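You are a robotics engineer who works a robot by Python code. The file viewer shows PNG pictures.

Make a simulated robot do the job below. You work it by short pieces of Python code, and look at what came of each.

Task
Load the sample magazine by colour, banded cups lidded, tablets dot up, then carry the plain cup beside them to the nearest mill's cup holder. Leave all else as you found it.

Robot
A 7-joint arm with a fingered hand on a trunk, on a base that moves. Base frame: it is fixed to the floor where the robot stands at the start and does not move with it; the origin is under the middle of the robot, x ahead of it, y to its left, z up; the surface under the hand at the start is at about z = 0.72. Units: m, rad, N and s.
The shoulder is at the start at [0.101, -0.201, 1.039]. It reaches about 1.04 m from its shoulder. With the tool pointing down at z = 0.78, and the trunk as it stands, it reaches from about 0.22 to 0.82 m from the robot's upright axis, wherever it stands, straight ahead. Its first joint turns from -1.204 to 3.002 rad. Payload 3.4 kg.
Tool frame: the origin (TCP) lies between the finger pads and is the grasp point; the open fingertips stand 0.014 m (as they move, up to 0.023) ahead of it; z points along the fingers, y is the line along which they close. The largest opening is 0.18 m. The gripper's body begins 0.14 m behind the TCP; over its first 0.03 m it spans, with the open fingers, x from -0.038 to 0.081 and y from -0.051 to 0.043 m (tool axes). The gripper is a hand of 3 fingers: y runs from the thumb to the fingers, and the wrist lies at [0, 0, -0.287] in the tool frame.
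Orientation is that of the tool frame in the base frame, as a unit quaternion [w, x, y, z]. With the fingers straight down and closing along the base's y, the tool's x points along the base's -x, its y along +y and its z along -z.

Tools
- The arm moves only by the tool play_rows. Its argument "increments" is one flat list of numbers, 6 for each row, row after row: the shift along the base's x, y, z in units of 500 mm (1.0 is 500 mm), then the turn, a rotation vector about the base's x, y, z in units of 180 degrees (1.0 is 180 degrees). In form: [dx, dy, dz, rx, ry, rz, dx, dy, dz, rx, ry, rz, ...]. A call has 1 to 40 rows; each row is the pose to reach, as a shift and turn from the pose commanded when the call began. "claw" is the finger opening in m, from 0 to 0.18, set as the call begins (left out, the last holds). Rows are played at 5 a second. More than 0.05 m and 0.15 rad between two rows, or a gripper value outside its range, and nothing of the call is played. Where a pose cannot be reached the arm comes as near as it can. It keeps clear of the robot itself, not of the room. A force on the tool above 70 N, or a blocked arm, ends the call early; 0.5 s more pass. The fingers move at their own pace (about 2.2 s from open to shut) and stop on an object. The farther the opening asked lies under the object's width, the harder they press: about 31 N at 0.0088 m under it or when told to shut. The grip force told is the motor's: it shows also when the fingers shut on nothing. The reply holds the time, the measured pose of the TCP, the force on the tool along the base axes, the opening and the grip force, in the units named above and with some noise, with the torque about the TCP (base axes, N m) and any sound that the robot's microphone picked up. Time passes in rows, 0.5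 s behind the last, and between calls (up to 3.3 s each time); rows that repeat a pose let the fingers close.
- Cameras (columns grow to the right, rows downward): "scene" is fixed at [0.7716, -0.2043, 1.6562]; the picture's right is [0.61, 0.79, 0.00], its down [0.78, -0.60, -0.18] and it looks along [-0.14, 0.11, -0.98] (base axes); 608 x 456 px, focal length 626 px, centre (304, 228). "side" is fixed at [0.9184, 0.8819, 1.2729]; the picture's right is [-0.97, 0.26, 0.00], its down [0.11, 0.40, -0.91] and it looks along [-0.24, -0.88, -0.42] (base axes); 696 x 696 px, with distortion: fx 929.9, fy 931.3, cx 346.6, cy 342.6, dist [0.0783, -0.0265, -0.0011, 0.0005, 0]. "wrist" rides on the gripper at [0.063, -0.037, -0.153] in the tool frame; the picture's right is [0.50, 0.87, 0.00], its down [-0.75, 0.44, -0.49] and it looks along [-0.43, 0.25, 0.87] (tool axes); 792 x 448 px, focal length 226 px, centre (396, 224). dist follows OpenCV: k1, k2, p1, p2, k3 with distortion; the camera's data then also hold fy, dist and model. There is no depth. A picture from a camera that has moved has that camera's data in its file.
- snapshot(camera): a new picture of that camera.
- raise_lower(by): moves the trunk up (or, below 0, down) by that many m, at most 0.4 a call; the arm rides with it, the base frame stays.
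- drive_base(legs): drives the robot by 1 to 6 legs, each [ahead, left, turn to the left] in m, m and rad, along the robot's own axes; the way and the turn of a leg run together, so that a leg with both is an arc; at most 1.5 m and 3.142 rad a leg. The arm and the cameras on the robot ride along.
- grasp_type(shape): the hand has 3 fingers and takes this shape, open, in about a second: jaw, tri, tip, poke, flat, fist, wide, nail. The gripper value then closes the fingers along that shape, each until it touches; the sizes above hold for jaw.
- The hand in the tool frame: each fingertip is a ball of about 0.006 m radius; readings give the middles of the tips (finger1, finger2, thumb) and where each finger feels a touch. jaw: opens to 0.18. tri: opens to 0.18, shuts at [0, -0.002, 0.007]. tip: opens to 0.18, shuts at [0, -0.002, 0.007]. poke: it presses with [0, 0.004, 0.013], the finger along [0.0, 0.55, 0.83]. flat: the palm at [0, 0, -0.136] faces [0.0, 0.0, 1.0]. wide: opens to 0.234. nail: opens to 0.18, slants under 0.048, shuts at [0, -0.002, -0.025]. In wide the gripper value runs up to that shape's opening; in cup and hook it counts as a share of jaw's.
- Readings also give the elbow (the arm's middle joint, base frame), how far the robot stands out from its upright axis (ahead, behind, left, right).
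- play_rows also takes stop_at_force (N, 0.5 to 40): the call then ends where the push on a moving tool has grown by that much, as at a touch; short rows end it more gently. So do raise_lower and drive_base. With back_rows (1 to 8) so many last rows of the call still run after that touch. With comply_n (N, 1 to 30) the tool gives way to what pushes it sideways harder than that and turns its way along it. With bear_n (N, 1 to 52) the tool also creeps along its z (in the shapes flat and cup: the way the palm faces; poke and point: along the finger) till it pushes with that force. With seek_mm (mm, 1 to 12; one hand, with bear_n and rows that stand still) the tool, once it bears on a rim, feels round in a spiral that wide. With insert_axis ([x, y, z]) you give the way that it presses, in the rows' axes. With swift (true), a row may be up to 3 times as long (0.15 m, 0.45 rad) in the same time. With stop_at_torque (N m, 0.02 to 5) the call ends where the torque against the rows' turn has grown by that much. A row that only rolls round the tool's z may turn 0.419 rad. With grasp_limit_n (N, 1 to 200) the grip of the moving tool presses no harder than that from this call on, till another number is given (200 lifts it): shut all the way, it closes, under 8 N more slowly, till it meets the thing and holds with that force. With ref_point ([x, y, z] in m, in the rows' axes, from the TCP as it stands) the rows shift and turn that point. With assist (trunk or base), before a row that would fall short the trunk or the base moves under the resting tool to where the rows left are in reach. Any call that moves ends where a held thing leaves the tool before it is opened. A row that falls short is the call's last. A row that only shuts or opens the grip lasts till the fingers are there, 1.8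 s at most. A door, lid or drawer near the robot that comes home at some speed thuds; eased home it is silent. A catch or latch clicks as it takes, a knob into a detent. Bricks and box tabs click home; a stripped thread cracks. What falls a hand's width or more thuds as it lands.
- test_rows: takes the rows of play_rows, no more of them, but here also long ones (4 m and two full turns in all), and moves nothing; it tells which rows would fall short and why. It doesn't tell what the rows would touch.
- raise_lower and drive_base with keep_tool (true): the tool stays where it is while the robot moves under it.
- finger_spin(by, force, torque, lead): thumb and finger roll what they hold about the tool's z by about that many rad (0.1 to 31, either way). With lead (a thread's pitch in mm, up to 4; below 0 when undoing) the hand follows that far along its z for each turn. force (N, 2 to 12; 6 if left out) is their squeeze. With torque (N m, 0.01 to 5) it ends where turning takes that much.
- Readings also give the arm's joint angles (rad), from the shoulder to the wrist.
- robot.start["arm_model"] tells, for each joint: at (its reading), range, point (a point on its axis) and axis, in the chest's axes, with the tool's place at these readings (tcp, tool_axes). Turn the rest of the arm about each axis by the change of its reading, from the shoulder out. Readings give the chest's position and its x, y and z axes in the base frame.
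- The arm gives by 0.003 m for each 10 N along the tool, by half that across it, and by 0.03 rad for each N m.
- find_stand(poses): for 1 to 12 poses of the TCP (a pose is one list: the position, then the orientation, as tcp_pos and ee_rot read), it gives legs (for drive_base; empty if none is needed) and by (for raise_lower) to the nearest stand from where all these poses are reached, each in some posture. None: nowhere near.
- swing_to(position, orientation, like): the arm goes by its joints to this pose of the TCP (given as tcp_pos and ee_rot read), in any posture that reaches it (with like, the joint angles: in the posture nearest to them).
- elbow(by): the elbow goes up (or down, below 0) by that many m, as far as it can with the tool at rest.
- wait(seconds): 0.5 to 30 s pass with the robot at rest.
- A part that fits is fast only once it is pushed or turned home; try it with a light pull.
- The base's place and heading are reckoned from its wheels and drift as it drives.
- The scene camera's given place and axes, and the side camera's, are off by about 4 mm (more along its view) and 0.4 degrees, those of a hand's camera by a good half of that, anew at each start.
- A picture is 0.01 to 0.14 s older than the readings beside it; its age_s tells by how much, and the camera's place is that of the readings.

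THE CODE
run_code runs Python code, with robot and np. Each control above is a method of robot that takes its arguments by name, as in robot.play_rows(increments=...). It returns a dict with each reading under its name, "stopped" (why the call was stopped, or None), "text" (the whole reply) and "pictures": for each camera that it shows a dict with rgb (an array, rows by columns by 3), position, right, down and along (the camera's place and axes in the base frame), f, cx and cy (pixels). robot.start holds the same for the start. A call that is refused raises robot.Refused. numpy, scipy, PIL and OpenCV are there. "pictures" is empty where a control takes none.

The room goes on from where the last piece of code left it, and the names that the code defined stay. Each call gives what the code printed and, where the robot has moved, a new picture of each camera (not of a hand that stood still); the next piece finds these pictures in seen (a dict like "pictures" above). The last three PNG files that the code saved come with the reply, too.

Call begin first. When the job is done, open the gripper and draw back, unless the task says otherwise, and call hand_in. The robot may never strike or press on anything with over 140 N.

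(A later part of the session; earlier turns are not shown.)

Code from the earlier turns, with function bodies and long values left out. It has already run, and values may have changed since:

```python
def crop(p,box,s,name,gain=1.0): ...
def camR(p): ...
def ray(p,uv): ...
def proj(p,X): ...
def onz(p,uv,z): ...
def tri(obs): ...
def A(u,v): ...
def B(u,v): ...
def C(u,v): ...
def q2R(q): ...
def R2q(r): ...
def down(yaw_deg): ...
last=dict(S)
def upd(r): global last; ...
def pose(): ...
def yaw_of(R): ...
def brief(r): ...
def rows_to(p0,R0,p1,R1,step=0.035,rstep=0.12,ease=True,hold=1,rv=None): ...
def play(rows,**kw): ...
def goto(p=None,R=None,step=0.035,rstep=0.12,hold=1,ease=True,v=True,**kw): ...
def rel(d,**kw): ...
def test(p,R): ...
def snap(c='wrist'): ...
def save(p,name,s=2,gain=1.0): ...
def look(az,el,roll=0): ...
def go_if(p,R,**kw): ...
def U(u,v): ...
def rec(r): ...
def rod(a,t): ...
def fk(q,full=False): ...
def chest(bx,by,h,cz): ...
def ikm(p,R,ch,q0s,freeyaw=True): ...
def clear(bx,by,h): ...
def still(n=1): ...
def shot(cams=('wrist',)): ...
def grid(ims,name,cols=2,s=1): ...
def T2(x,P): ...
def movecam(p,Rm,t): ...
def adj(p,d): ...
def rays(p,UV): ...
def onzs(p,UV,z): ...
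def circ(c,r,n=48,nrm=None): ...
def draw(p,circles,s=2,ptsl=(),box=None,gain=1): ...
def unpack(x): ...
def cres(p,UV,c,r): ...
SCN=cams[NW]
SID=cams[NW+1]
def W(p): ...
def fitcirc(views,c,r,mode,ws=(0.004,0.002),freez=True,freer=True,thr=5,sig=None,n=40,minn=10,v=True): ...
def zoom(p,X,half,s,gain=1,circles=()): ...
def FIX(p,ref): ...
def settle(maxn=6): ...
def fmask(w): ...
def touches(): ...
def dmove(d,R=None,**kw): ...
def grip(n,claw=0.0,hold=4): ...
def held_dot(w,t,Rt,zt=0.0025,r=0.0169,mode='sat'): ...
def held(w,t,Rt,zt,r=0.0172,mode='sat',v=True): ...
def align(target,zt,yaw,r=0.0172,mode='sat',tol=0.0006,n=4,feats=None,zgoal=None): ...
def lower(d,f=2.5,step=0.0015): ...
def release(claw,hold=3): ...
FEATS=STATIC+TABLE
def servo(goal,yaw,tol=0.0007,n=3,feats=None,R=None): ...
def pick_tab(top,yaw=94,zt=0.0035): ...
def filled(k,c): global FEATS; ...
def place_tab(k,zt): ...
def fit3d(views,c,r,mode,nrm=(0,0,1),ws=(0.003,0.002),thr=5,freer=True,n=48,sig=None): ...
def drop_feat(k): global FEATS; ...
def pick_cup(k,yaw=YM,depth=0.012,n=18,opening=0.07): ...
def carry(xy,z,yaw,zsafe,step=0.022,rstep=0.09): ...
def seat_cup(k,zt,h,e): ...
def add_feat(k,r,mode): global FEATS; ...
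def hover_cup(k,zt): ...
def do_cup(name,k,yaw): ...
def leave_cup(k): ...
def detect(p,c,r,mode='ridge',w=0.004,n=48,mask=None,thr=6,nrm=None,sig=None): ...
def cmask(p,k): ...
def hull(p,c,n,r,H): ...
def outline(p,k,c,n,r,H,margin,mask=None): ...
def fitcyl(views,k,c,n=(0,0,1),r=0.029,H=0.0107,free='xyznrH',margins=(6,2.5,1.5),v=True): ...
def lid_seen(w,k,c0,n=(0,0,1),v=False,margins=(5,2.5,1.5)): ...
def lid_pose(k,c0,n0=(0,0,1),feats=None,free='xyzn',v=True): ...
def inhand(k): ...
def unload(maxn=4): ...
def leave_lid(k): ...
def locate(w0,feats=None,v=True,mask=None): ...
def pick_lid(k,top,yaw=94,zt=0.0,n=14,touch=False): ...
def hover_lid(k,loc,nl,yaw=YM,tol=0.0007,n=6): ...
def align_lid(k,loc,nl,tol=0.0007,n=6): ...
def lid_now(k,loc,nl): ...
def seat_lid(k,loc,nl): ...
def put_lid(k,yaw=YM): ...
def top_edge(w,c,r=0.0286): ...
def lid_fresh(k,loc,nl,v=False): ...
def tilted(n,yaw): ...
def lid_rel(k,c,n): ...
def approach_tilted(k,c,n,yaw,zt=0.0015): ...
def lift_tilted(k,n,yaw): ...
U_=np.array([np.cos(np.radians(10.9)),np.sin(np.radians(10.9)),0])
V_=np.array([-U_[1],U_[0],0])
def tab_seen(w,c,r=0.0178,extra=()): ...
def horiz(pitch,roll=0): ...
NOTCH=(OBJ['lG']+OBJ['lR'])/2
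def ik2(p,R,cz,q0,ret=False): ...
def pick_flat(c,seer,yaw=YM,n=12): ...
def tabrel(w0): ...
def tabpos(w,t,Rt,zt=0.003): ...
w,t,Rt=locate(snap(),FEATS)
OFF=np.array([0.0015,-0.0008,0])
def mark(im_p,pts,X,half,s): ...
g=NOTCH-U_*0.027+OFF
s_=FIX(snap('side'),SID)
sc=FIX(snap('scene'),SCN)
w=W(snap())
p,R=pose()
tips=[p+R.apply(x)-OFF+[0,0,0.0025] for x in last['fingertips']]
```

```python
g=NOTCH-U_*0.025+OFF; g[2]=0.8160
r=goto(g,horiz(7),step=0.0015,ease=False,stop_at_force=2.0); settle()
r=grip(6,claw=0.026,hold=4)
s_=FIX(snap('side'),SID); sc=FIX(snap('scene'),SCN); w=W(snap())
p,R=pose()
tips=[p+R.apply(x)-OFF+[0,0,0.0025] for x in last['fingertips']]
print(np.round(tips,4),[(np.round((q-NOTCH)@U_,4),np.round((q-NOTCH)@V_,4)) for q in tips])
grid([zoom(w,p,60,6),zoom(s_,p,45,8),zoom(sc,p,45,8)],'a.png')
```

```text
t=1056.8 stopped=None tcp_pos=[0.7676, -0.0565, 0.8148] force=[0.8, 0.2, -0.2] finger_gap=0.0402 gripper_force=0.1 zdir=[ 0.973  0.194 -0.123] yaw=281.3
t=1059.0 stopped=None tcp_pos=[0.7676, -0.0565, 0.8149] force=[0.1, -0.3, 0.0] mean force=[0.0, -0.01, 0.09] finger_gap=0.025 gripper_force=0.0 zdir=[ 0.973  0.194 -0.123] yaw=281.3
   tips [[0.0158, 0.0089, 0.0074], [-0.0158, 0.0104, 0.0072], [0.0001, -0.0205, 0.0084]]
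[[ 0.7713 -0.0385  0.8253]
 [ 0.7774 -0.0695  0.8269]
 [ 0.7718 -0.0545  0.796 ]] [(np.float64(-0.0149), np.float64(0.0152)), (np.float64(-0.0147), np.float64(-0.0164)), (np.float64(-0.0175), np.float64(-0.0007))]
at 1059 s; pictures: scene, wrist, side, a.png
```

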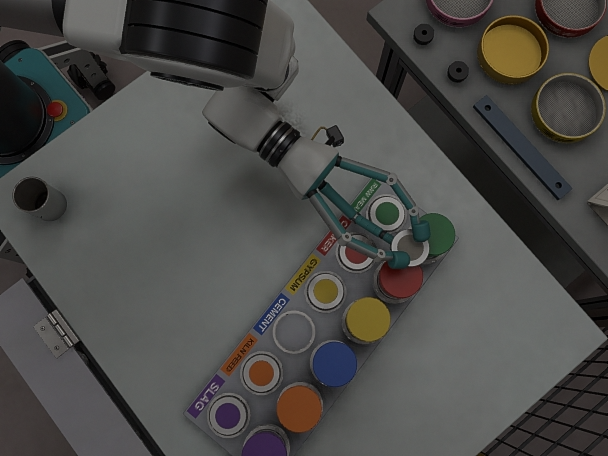

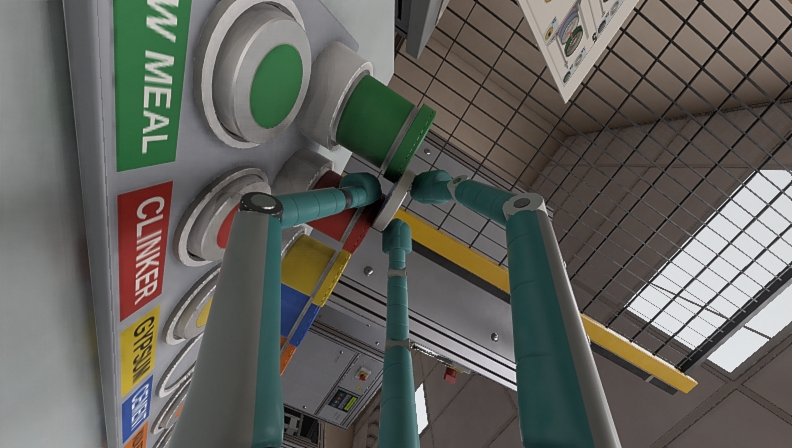

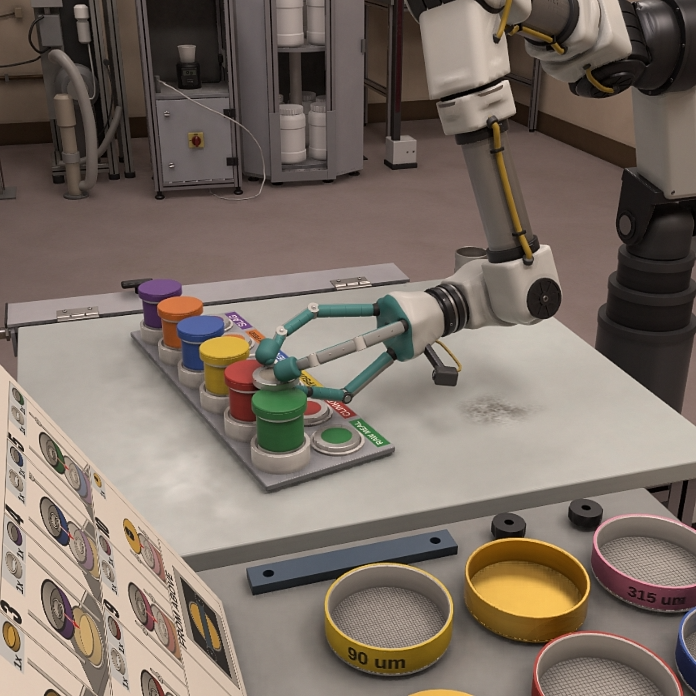

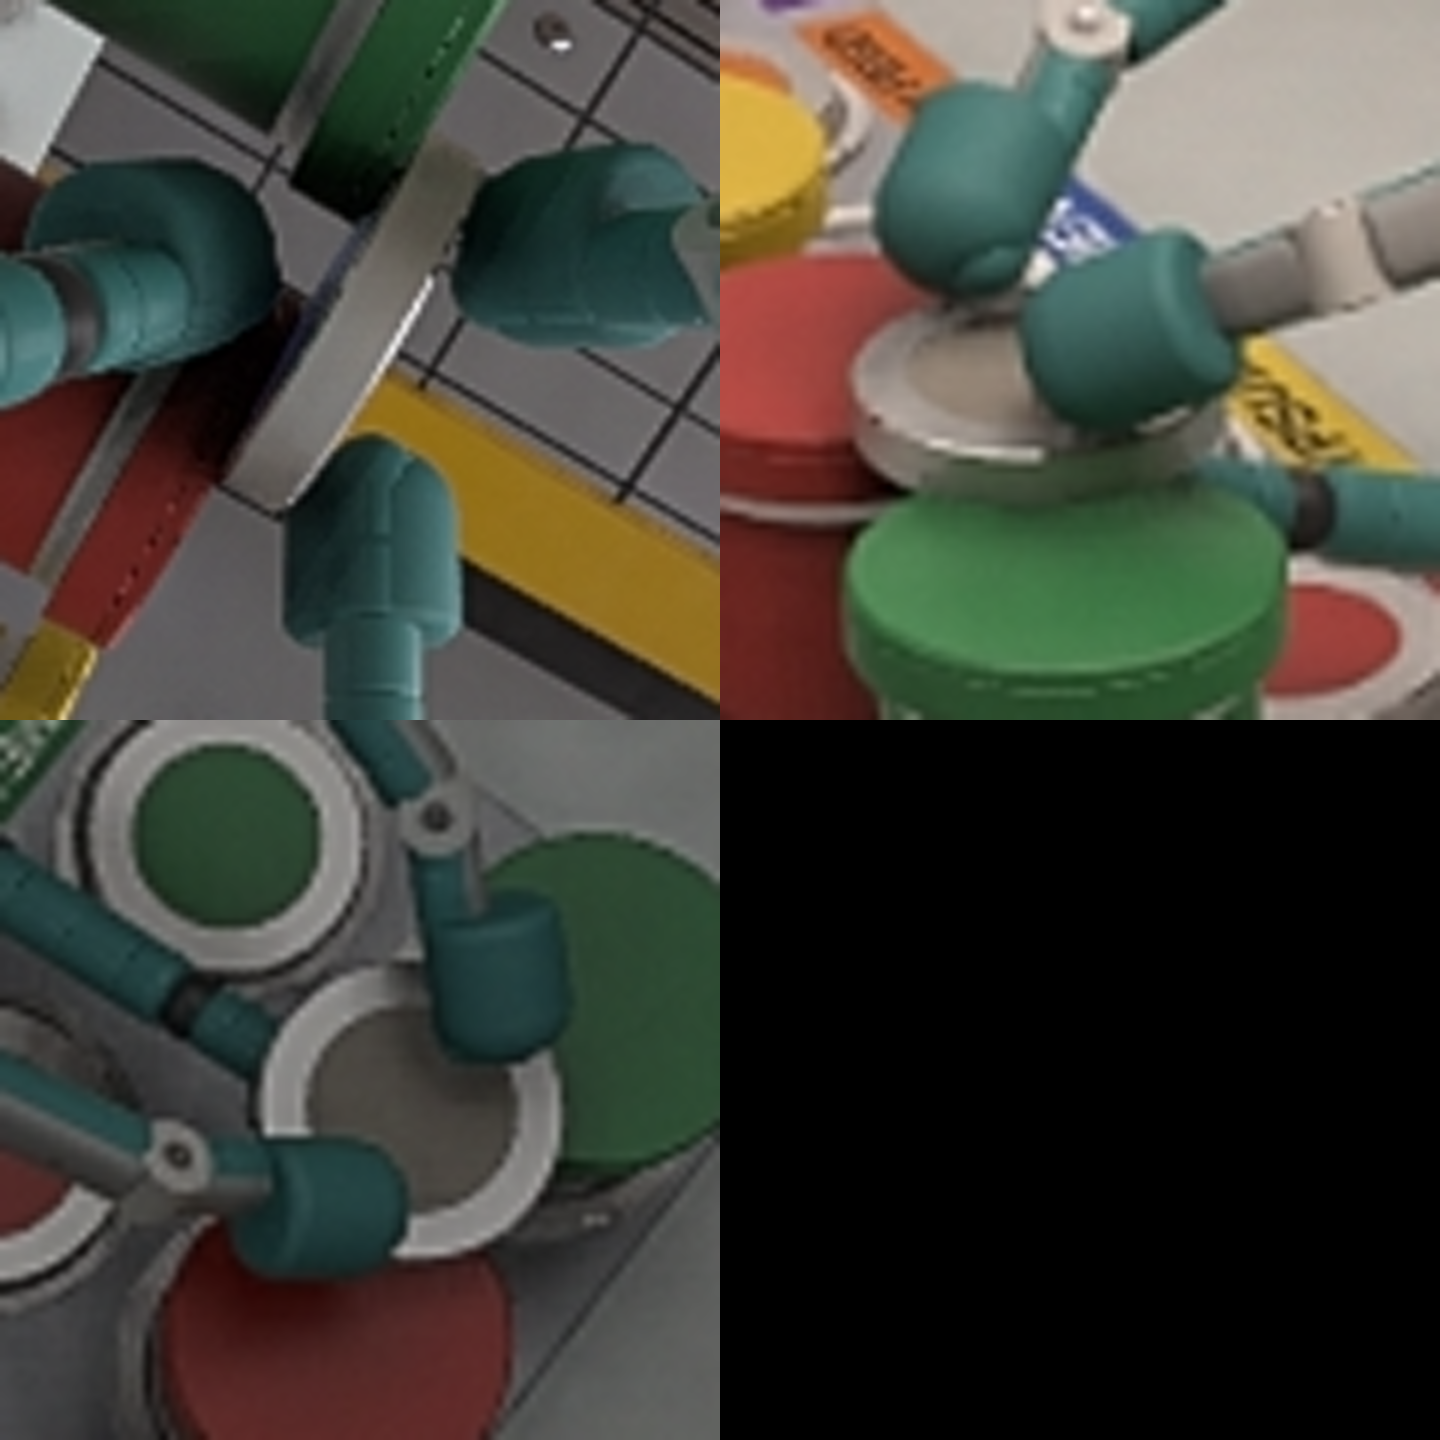

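```python
dmove(-U_*0.0035+[0,0,0.0025],horiz(6),step=0.0015,hold=2); settle()
p,R=pose(); print((p-OFF-NOTCH)@U_,(p-OFF-NOTCH)@V_,p[2])
r=grip(6,claw=0.0,hold=5)
s_=FIX(snap('side'),SID); sc=FIX(snap('scene'),SCN); w=W(snap())
p,R=pose()
tips=[p+R.apply(x)-OFF+[0,0,0.0025] for x in last['fingertips']]
print(np.round(tips,4),[(np.round((q-NOTCH)@U_,4),np.round((q-NOTCH)@V_,4)) for q in tips])
grid([zoom(w,p,60,6),zoom(s_,p,45,8),zoom(sc,p,45,8)],'a.png')
```

```text
t=1060.4 stopped=None tcp_pos=[0.7634, -0.0571, 0.8179] force=[0.7, 0.4, -0.1] mean force=[-0.01, 0.06, 0.41] finger_gap=0.025 gripper_force=0.1 zdir=[ 0.978  0.184 -0.101] yaw=280.6
-0.02741293402257953 -0.000535184048422006 0.8178
t=1062.5 stopped=None tcp_pos=[0.7635, -0.057, 0.8177] force=[0.5, -0.4, 0.4] mean force=[-0.11, -0.11, -0.12] finger_gap=0.0102 gripper_force=6.6 zdir=[ 0.978  0.184 -0.101] yaw=280.6 | touch: [None, None, [0.0, -0.0114, 0.0054]]
   tips [[0.004, 0.002, 0.0065], [-0.005, 0.0036, 0.007], [-0.0005, -0.0149, 0.0073]]
[[ 0.7678 -0.051   0.8216]
 [ 0.7701 -0.0598  0.8231]
 [ 0.7677 -0.0556  0.8046]] [(np.float64(-0.0207), np.float64(0.0035)), (np.float64(-0.0201), np.float64(-0.0055)), (np.float64(-0.0216), np.float64(-0.0009))]
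at 1063 s; pictures: scene, wrist, side, a.png
```

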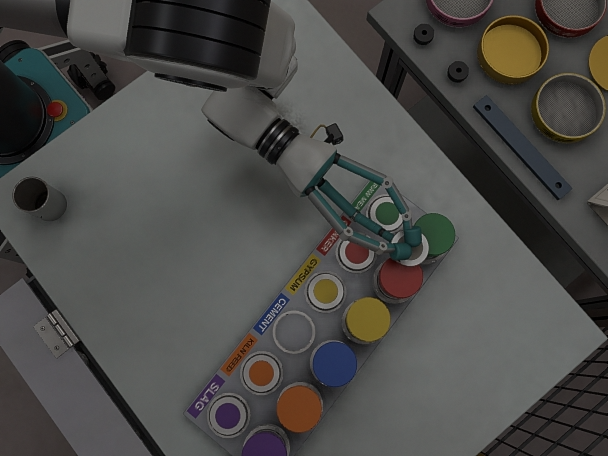

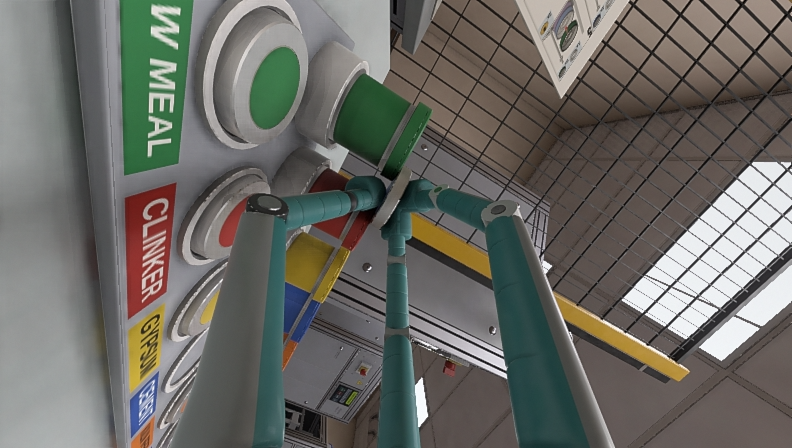

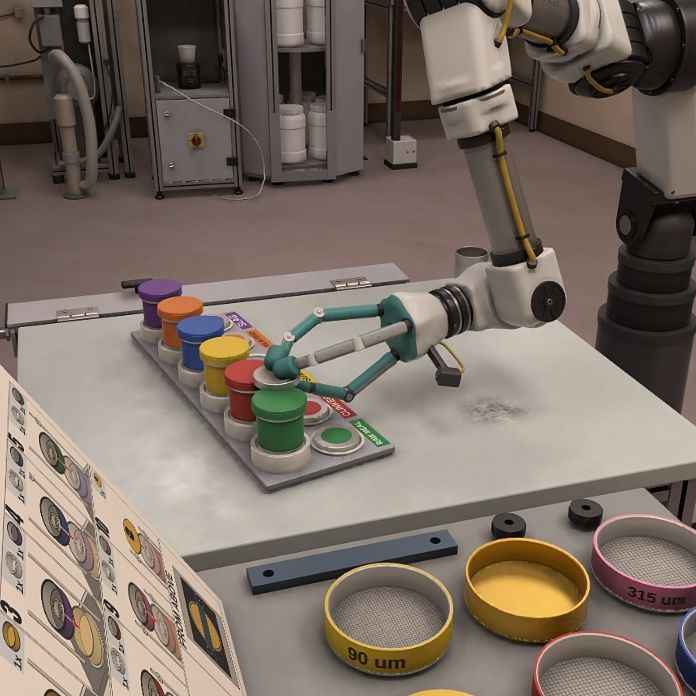

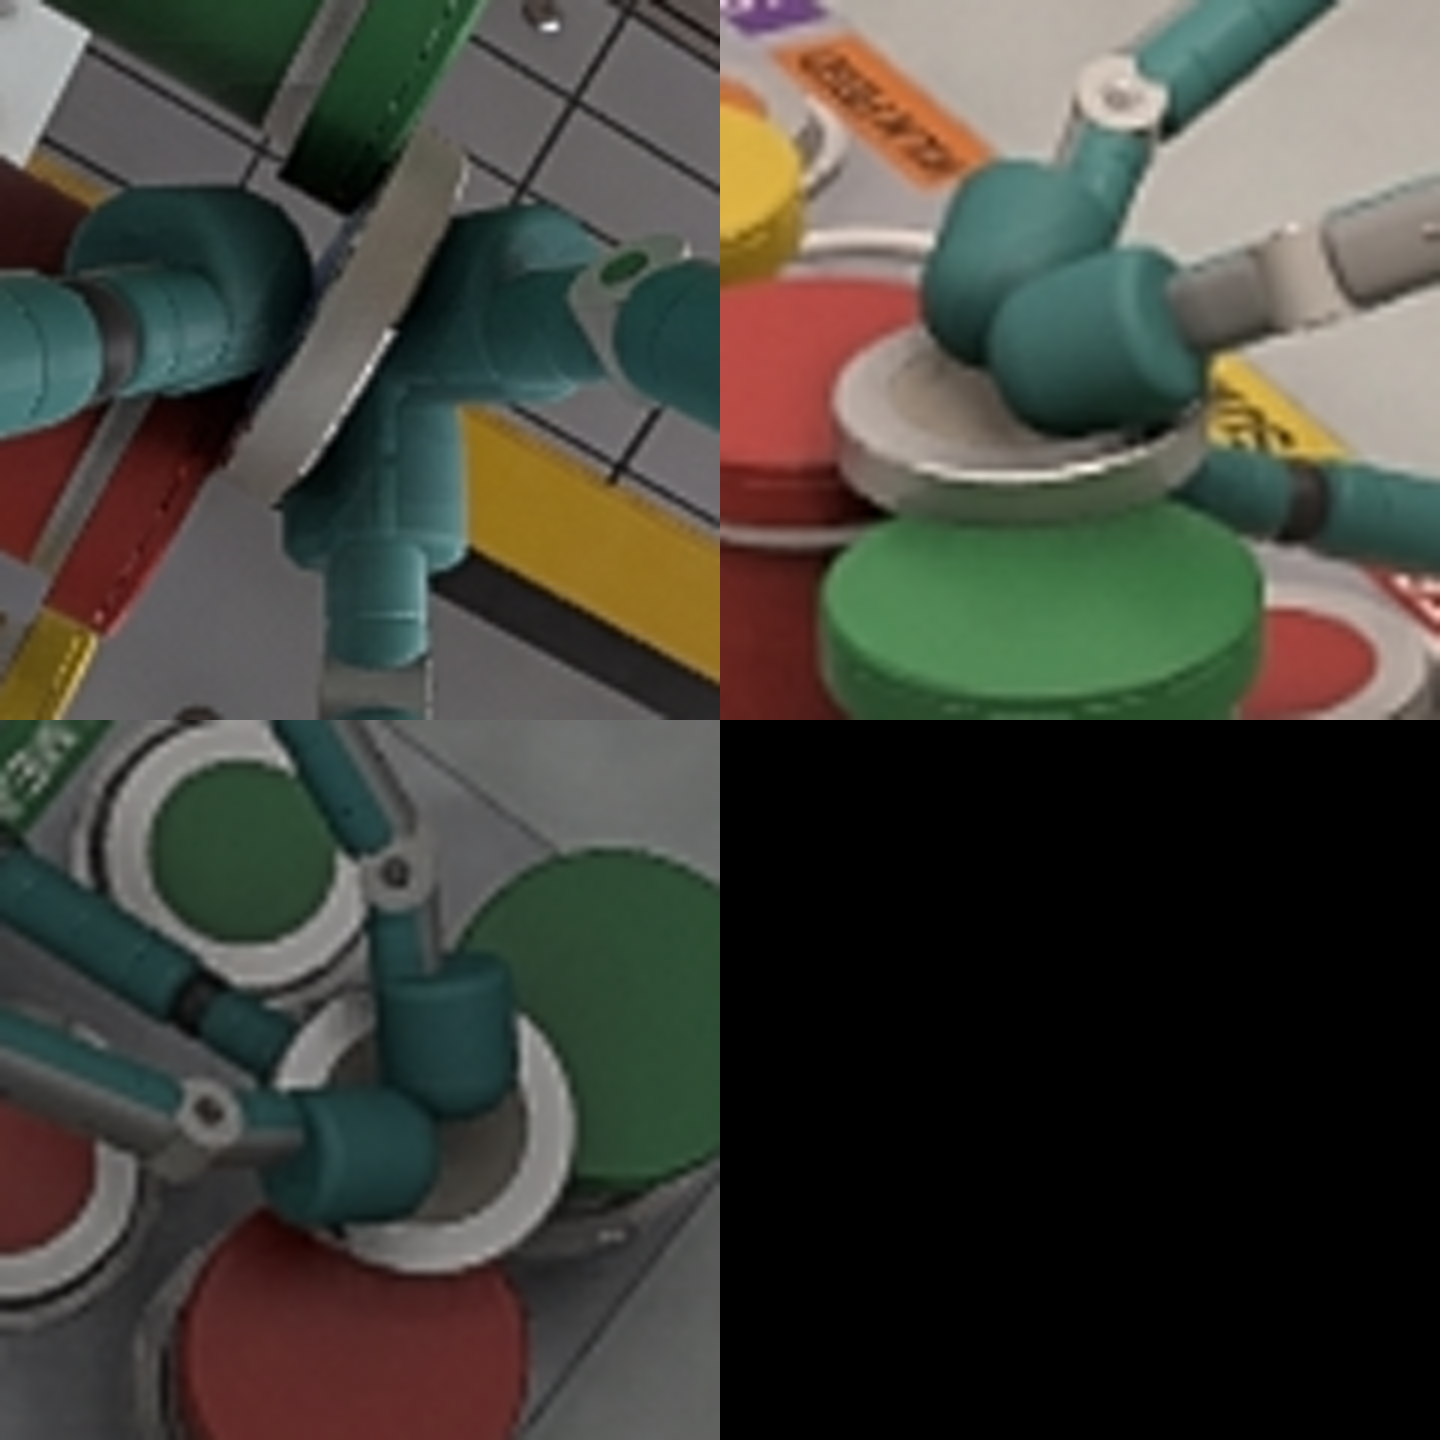

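```python
r=grip(12,claw=0.0,hold=4)
r=dmove([0,0,0.005],step=0.0015,hold=2); settle(); brief(last); print(last['fingertips'])
s_=FIX(snap('side'),SID); sc=FIX(snap('scene'),SCN); w=W(snap())
p,R=pose()
grid([zoom(w,p,60,6),zoom(s_,p,45,8),zoom(sc,p,45,8)],'a.png')
```

```text
t=1063.4 stopped=None tcp_pos=[0.7636, -0.057, 0.8178] force=[0.9, 0.4, -0.4] mean force=[0.0, 0.08, 0.35] finger_gap=0.0108 gripper_force=12.4 zdir=[ 0.978  0.184 -0.101] yaw=280.6 | touch: [None, None, [0.0004, -0.0104, 0.006]]
   tips [[0.0046, 0.0033, 0.0059], [-0.0047, 0.0033, 0.0065], [0.0002, -0.014, 0.0064]]
t=1065.1 stopped=None tcp_pos=[0.763, -0.0578, 0.8236] force=[0.1, 0.0, -0.7] mean force=[0.08, 0.01, -0.69] finger_gap=0.0108 gripper_force=11.9 zdir=[ 0.977  0.185 -0.104] yaw=280.7 | touch: [None, None, [0.0001, -0.0104, 0.0055]]
t=1065.6 stopped=None tcp_pos=[0.763, -0.0579, 0.8236] force=[0.3, -0.2, -0.5] mean force=[-0.09, 0.16, -0.86] finger_gap=0.0108 gripper_force=12.5 zdir=[ 0.977  0.185 -0.104] yaw=280.7 | touch: [None, None, [-0.0001, -0.0103, 0.0056]]
[[0.0046, 0.0033, 0.0059], [-0.0047, 0.0033, 0.0065], [0.0002, -0.014, 0.0064]]
at 1066 s; pictures: scene, wrist, side, a.png
```

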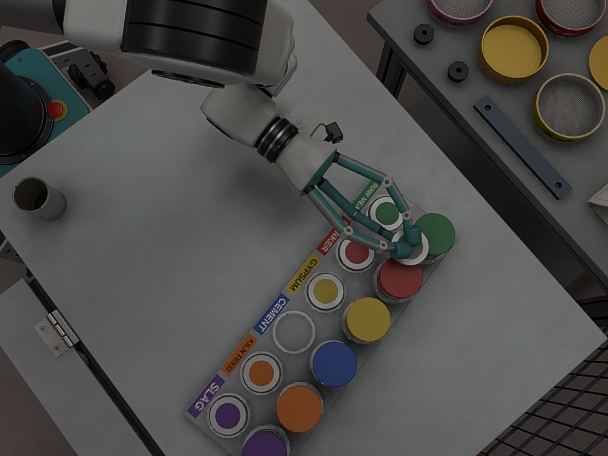

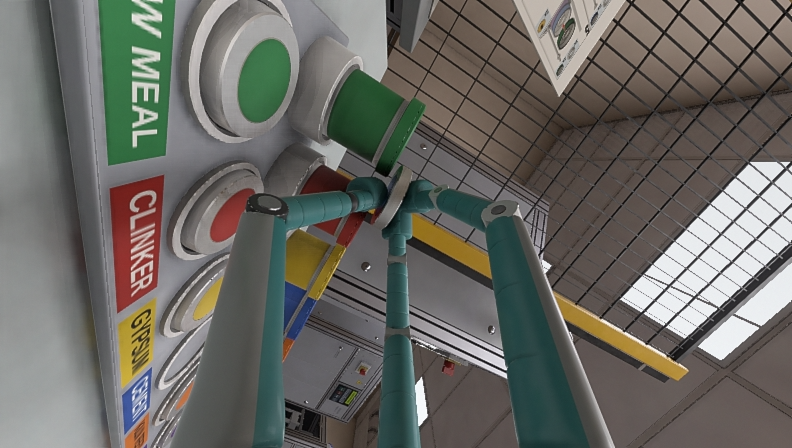

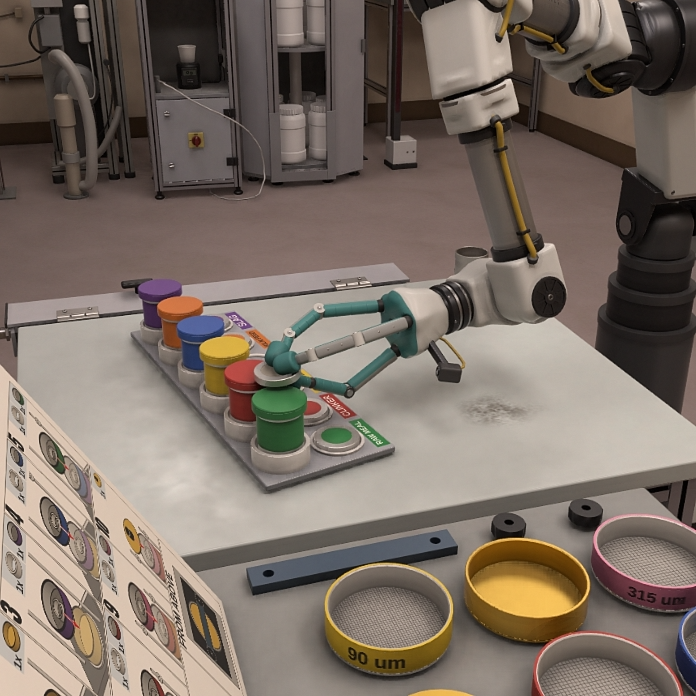

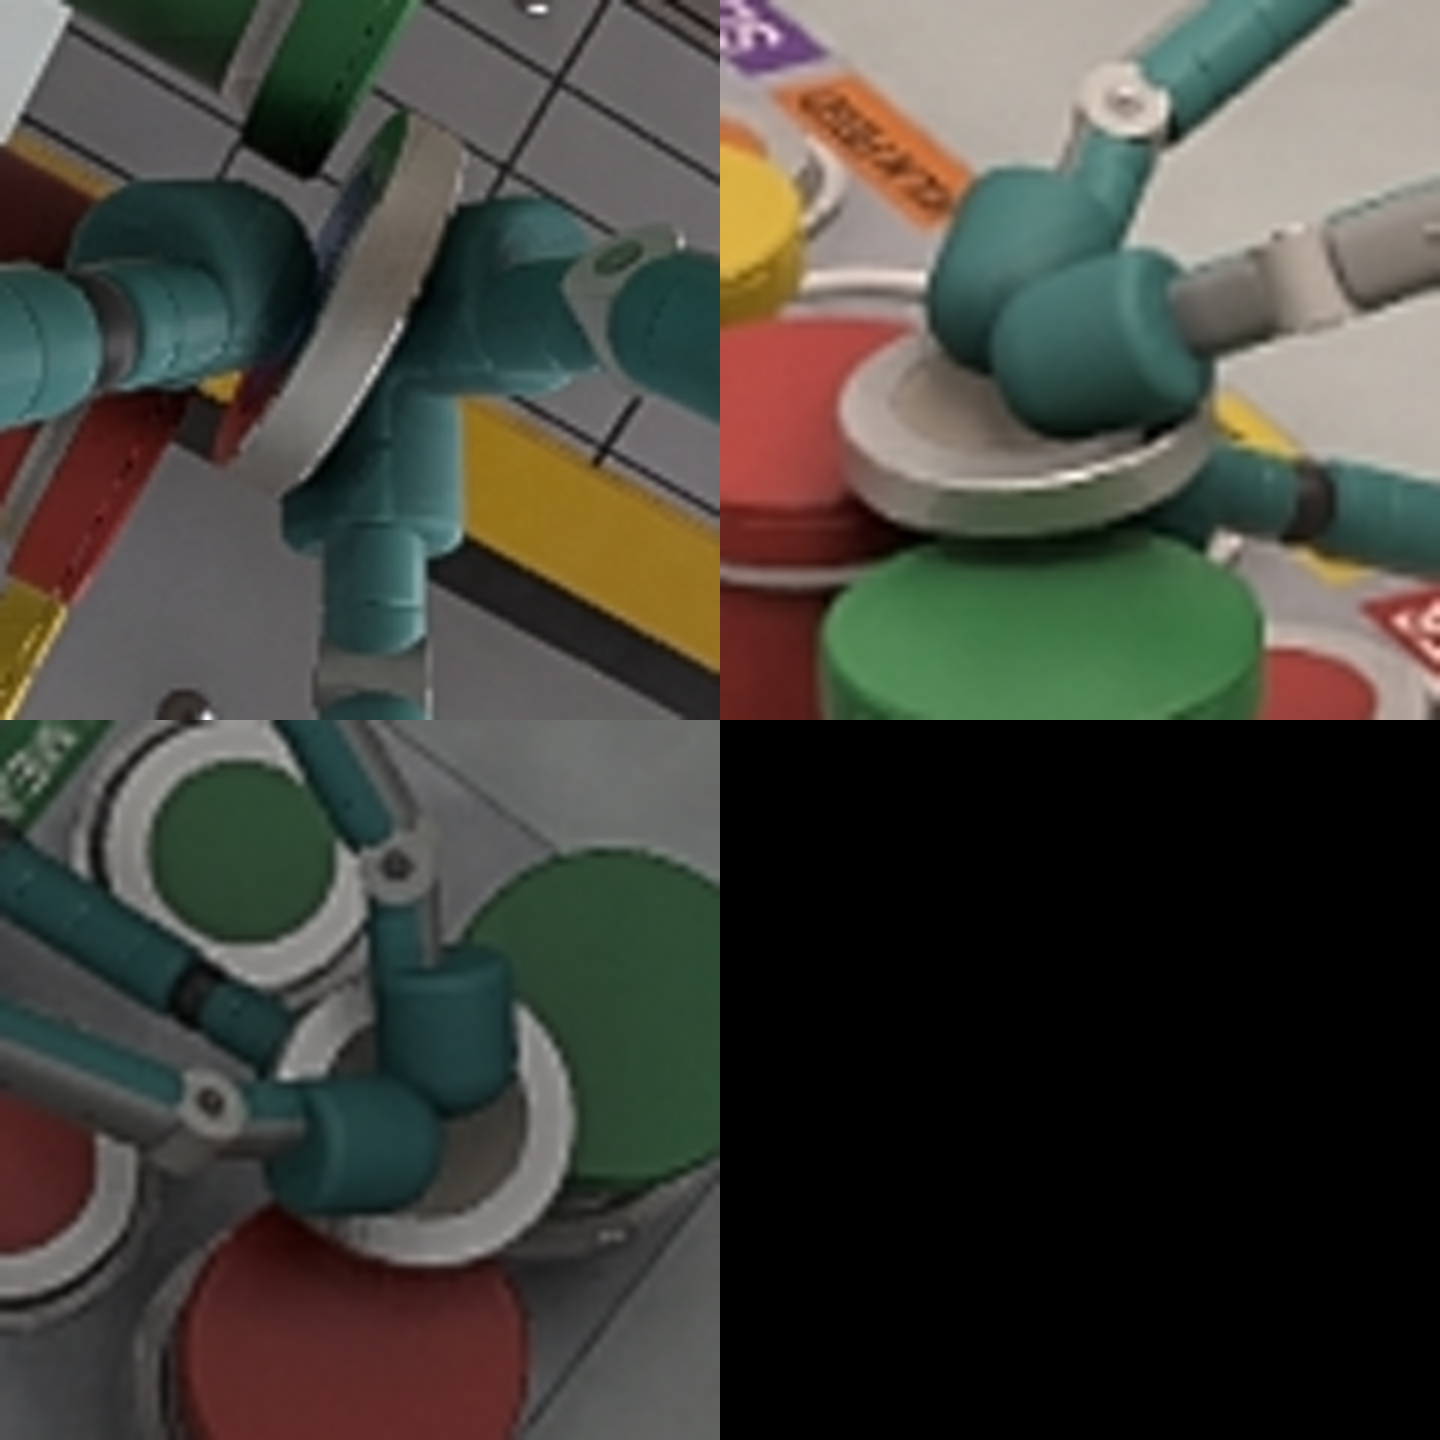

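```python
ims=[]
for n in (20,30):
    r=grip(n,claw=0.0,hold=4)
    s_=FIX(snap('side'),SID); w=W(snap()); p,R=pose()
    ims+=[zoom(w,p,60,6),zoom(s_,p,45,8)]
grid(ims,'a.png'); print(r['text'])
```

```text
t=1066.5 stopped=None tcp_pos=[0.763, -0.0579, 0.8235] force=[-0.2, -0.7, -1.2] mean force=[0.02, -0.01, -0.88] finger_gap=0.0108 gripper_force=20.2 zdir=[ 0.977  0.185 -0.104] yaw=280.7 | touch: [None, None, [0.0002, -0.0105, 0.0061]]
   tips [[0.0046, 0.0033, 0.0059], [-0.0047, 0.0033, 0.0065], [0.0003, -0.0128, 0.0063]]
t=1067.4 stopped=None tcp_pos=[0.763, -0.0579, 0.8235] force=[0.6, -0.4, -1.1] mean force=[-0.08, -0.22, -0.92] finger_gap=0.0119 gripper_force=29.3 zdir=[ 0.977  0.185 -0.104] yaw=280.7 | touch: [None, None, [0.0, -0.0086, 0.0051]]
   tips [[0.0031, 0.0037, 0.0065], [-0.0033, 0.0023, 0.0066], [-0.0001, -0.0108, 0.005]]
t: 1067.4
tcp_pos: [0.763, -0.0579, 0.8235]
ee_rot: [0.426, 0.475, 0.571, 0.516]
force: [0.6, -0.4, -1.1]
mean force: [-0.08, -0.22, -0.92]
ft_torque: [0.02, -0.04, -0.04]
finger_gap: 0.0119
gripper_force: 29.3
shape: tip
fingertips: [[0.0031, 0.0037, 0.0065], [-0.0033, 0.0023, 0.0066], [-0.0001, -0.0108, 0.005]]
touch: [-, -, [0.0, -0.0086, 0.0051]]
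joint angles: [-0.695, 2.208, -0.22, 2.044, -2.66, 1.684, -0.264]
elbow: [0.5325, -0.1489, 1.2093]
joints allow a turn about the tool's z of: [3.491, -2.967]
trunk travel left (down, up): [-0.205, 0.337]
robot x, y, heading: [0.0163, -0.4166, 1.572]
stands out: [0.421, 0.29, 0.266, 0.762]
chest position: [0.0227, -0.3571, 1.0971]
chest axes: [[-0.0005, 0.9817, -0.1905], [-1.0, 0.0006, 0.006], [0.006, 0.1905, 0.9817]]
at 1067 s; pictures: scene, wrist, side, a.png
```

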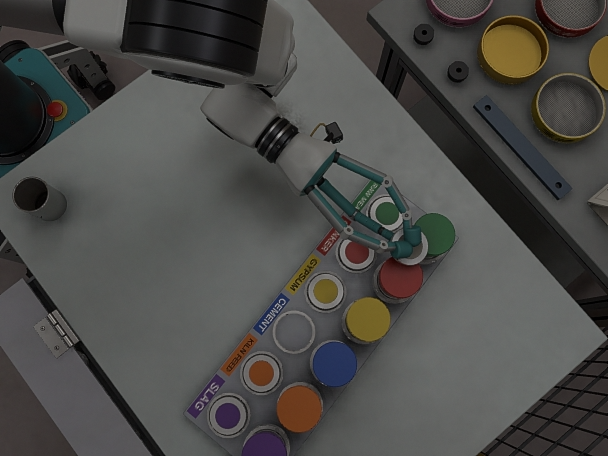

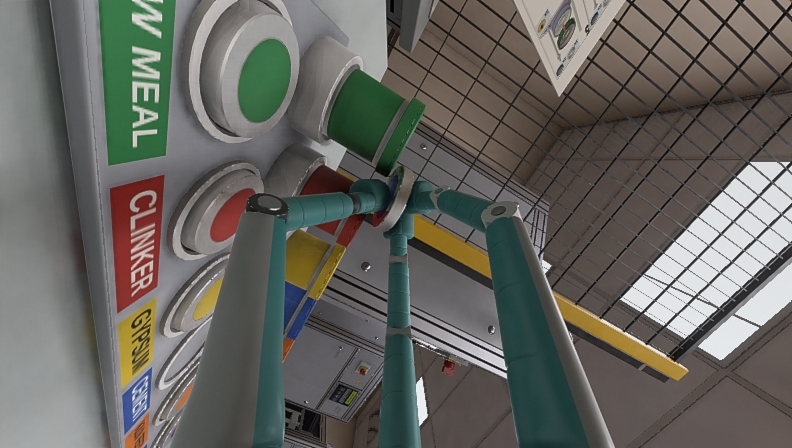

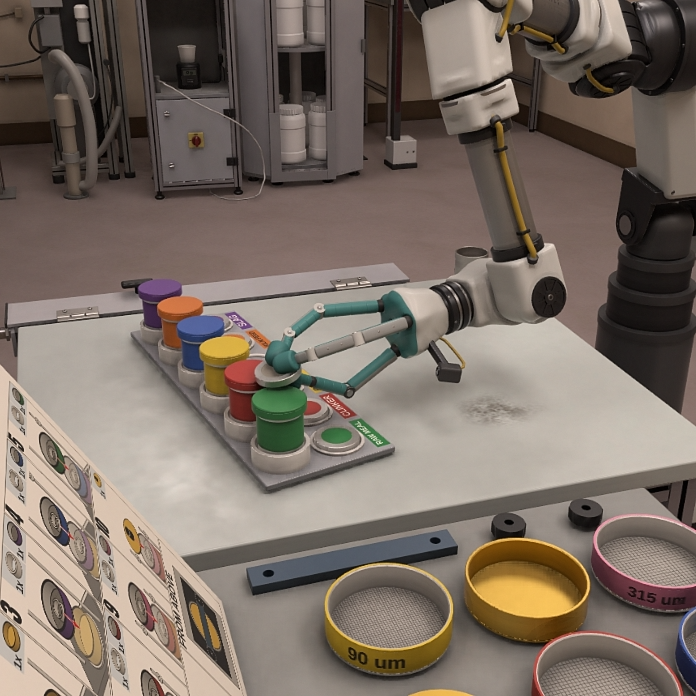

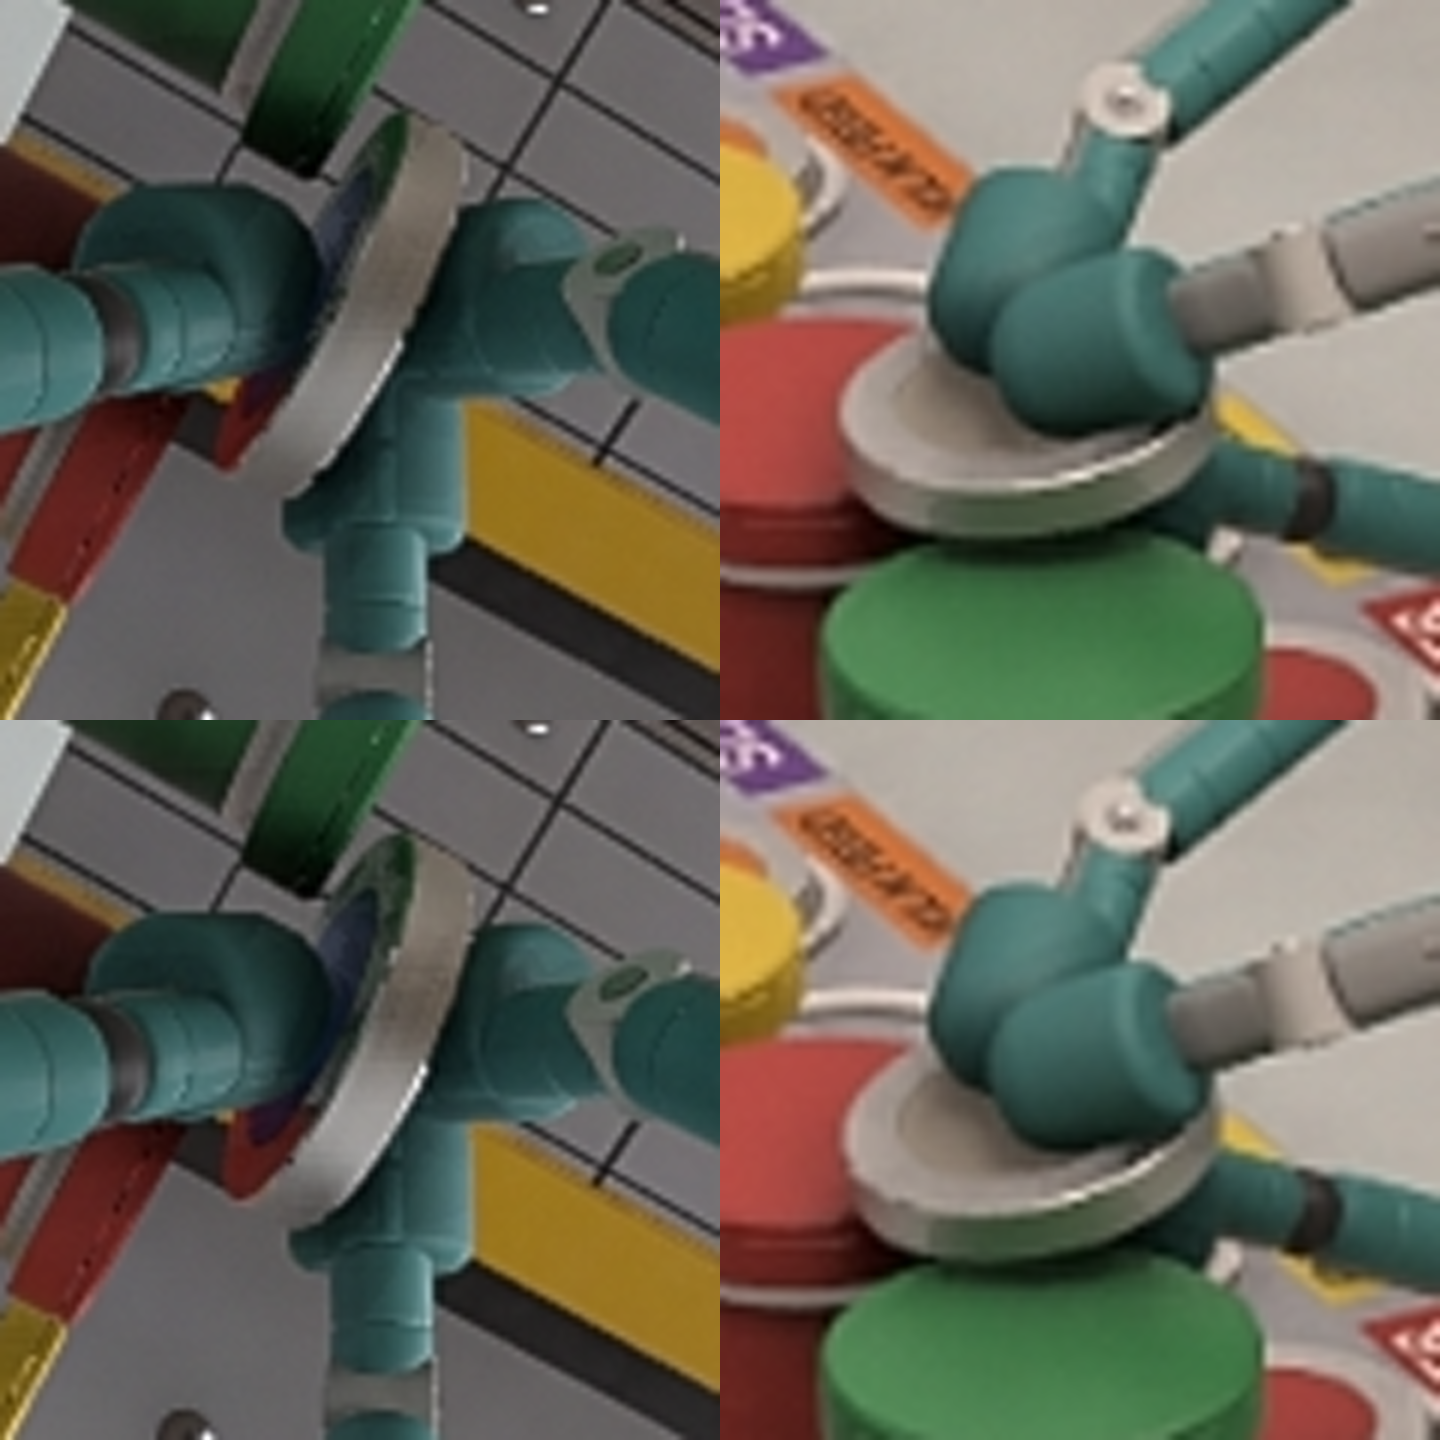

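```python
r=grip(17,claw=0.0,hold=4)
r=dmove([0,0,0.004]-U_*0.004,step=0.002,hold=1); 
r=dmove(-U_*0.06+[0,0,0.004],step=0.007,hold=1); print(last['fingertips'])
ims=[]
s_=FIX(snap('side'),SID); w=W(snap()); p,R=pose()
ims+=[zoom(w,p,60,6),zoom(s_,p,45,8)]
FL=np.array([0.595,-0.12,0.0])
print(test(FL+[0,0,0.80],horiz(52)))
grid(ims,'a.png')
```

```text
t=1068.8 stopped=None tcp_pos=[0.763, -0.0579, 0.8235] force=[0.7, 0.3, -1.2] mean force=[0.23, 0.01, -1.07] finger_gap=0.0113 gripper_force=17.4 zdir=[ 0.977  0.185 -0.104] yaw=280.7 | touch: [None, None, [0.0002, -0.0089, 0.0045]]
   tips [[0.0039, 0.0033, 0.0067], [-0.0033, 0.0023, 0.0066], [-0.0002, -0.0125, 0.0053]]
t=1070.3 stopped=None tcp_pos=[0.7577, -0.0577, 0.8264] force=[-0.1, 0.1, -1.9] finger_gap=0.0112 gripper_force=16.6 zdir=[ 0.977  0.185 -0.104] yaw=280.7 | touch: [None, None, [-0.0008, -0.0102, 0.0063]]
t=1072.8 stopped=None tcp_pos=[0.7006, -0.0687, 0.8301] force=[-0.9, 0.0, -0.3] finger_gap=0.0112 gripper_force=17.0 zdir=[ 0.977  0.185 -0.104] yaw=280.7 | touch: [None, None, [0.0008, -0.01, 0.0057]]
[[0.0039, 0.0033, 0.0067], [-0.0033, 0.0023, 0.0066], [-0.0002, -0.0125, 0.0053]]
every row is in reach
fingertips at the last pose, as now bent (base frame): [[0.601, -0.116, 0.798], [0.602, -0.122, 0.798], [0.589, -0.122, 0.789]]
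at 1073 s; pictures: scene, wrist, side, a.png
```

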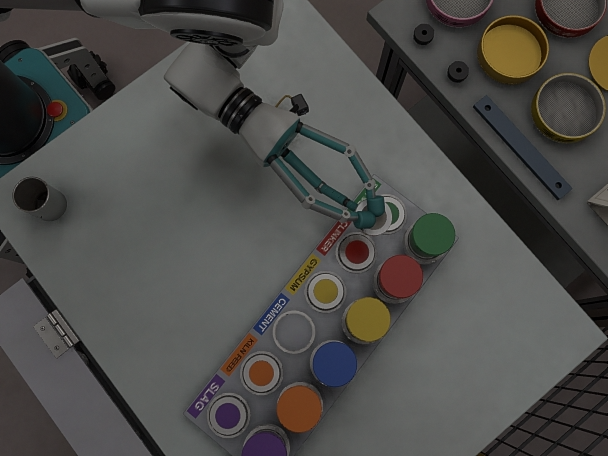

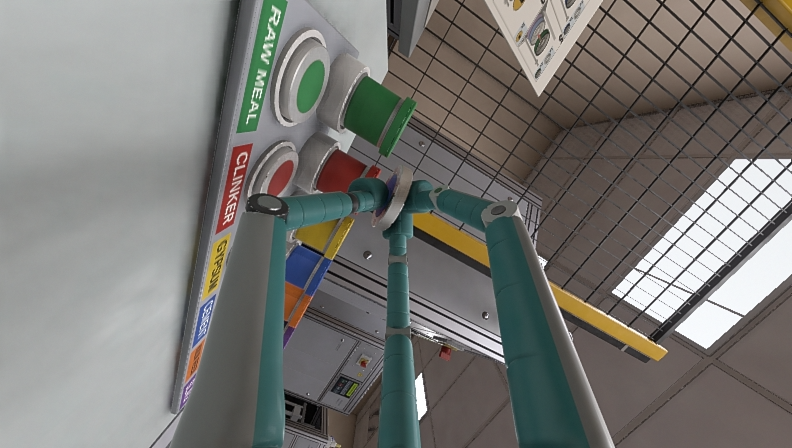

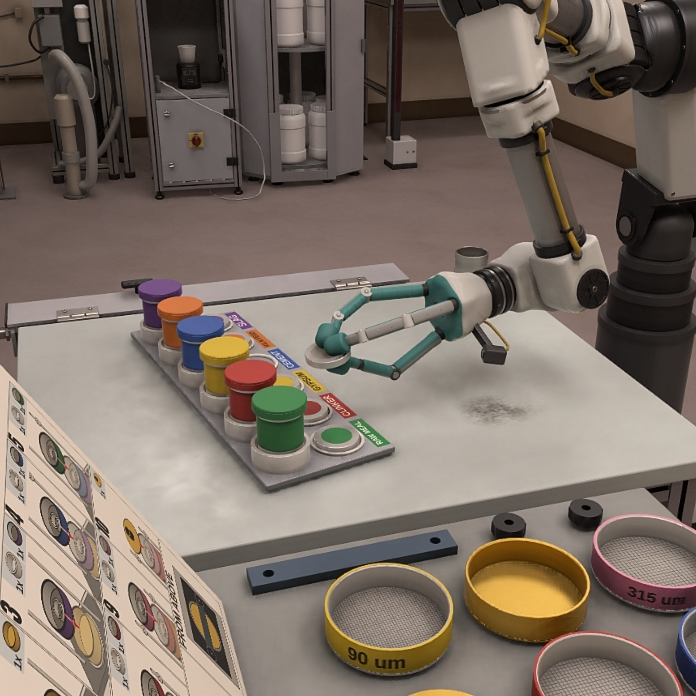

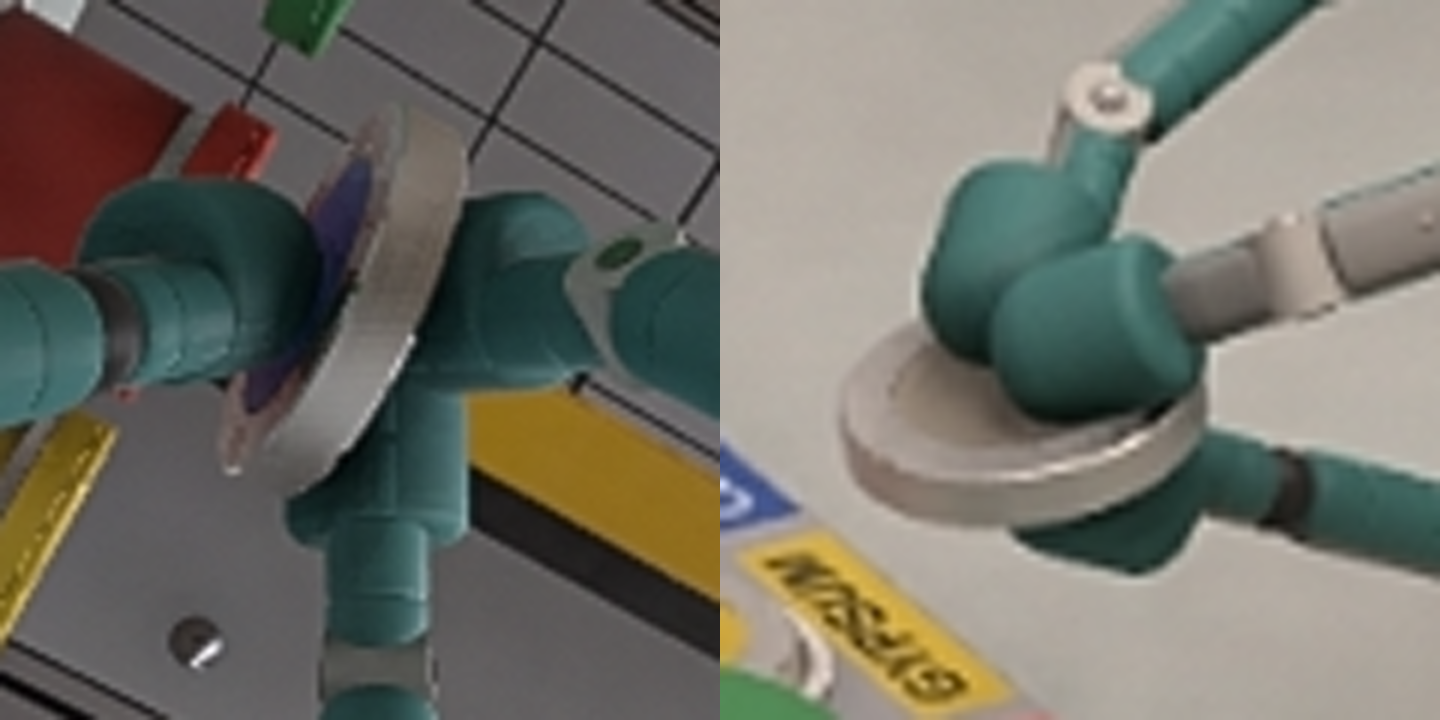

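```python
ims=[]
def shot():
    s_=FIX(snap('side'),SID); w=W(snap()); p,R=pose()
    ims.extend([zoom(w,p,60,4),zoom(s_,p,40,6)]); print('  ',last['fingertips'],last['joint angles'])
r=go_if([0.635,-0.10,0.815],horiz(28),step=0.010,rstep=0.05); 
r=go_if(FL+[0,0,0.775],horiz(52),step=0.008,rstep=0.05); shot()
ok=lambda: last['touch'][2] is not None and last['fingertips'][2][1]<-0.009
if ok():
    r=go_if(FL+[0,0,0.775],horiz(52,90),rstep=0.09); shot()
if ok():
    r=go_if(FL+[0,0,0.775],horiz(52,180),rstep=0.09); settle(); shot()
grid(ims,'a.png')
```

```text
t=1075.2 stopped=None tcp_pos=[0.6366, -0.1007, 0.8166] force=[0.3, 0.2, -1.2] finger_gap=0.0111 gripper_force=16.9 zdir=[ 0.87   0.168 -0.464] yaw=281.0 | touch: [None, None, [0.0005, -0.0109, 0.0065]]
t=1077.9 stopped=None tcp_pos=[0.5934, -0.1194, 0.7755] force=[-0.4, -1.0, -0.6] finger_gap=0.0111 gripper_force=17.5 zdir=[ 0.603  0.117 -0.789] yaw=280.9 | touch: [None, None, [-0.0012, -0.0099, 0.006]]
   [[0.0039, 0.0033, 0.0067], [-0.0033, 0.0023, 0.0066], [-0.0002, -0.0125, 0.0053]] [-0.021, 2.337, -0.555, 2.395, -2.211, 0.976, -0.567]
t=1082.2 stopped=None tcp_pos=[0.5956, -0.1218, 0.7745] force=[-0.8, -0.4, -1.4] finger_gap=0.0111 gripper_force=16.6 zdir=[ 0.608  0.116 -0.785] yaw=191.1 | touch: [None, None, [-0.0003, -0.0092, 0.0061]]
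   [[0.0039, 0.0033, 0.0067], [-0.0033, 0.0023, 0.0066], [-0.0002, -0.0125, 0.0053]] [0.428, 2.077, -0.77, 2.393, -2.218, 1.243, 0.702]
t=1086.8 stopped=None tcp_pos=[0.5934, -0.1183, 0.7743] force=[0.2, -0.4, -1.3] finger_gap=0.0111 gripper_force=16.8 zdir=[ 0.606  0.118 -0.786] yaw=100.7 | touch: [None, None, [0.0001, -0.0089, 0.0062]]
   [[0.0039, 0.0033, 0.0067], [-0.0033, 0.0023, 0.0066], [-0.0002, -0.0125, 0.0053]] [0.766, 1.981, -0.988, 2.393, -2.236, 1.374, 2.145]
at 1087 s; pictures: scene, wrist, side, a.png
```

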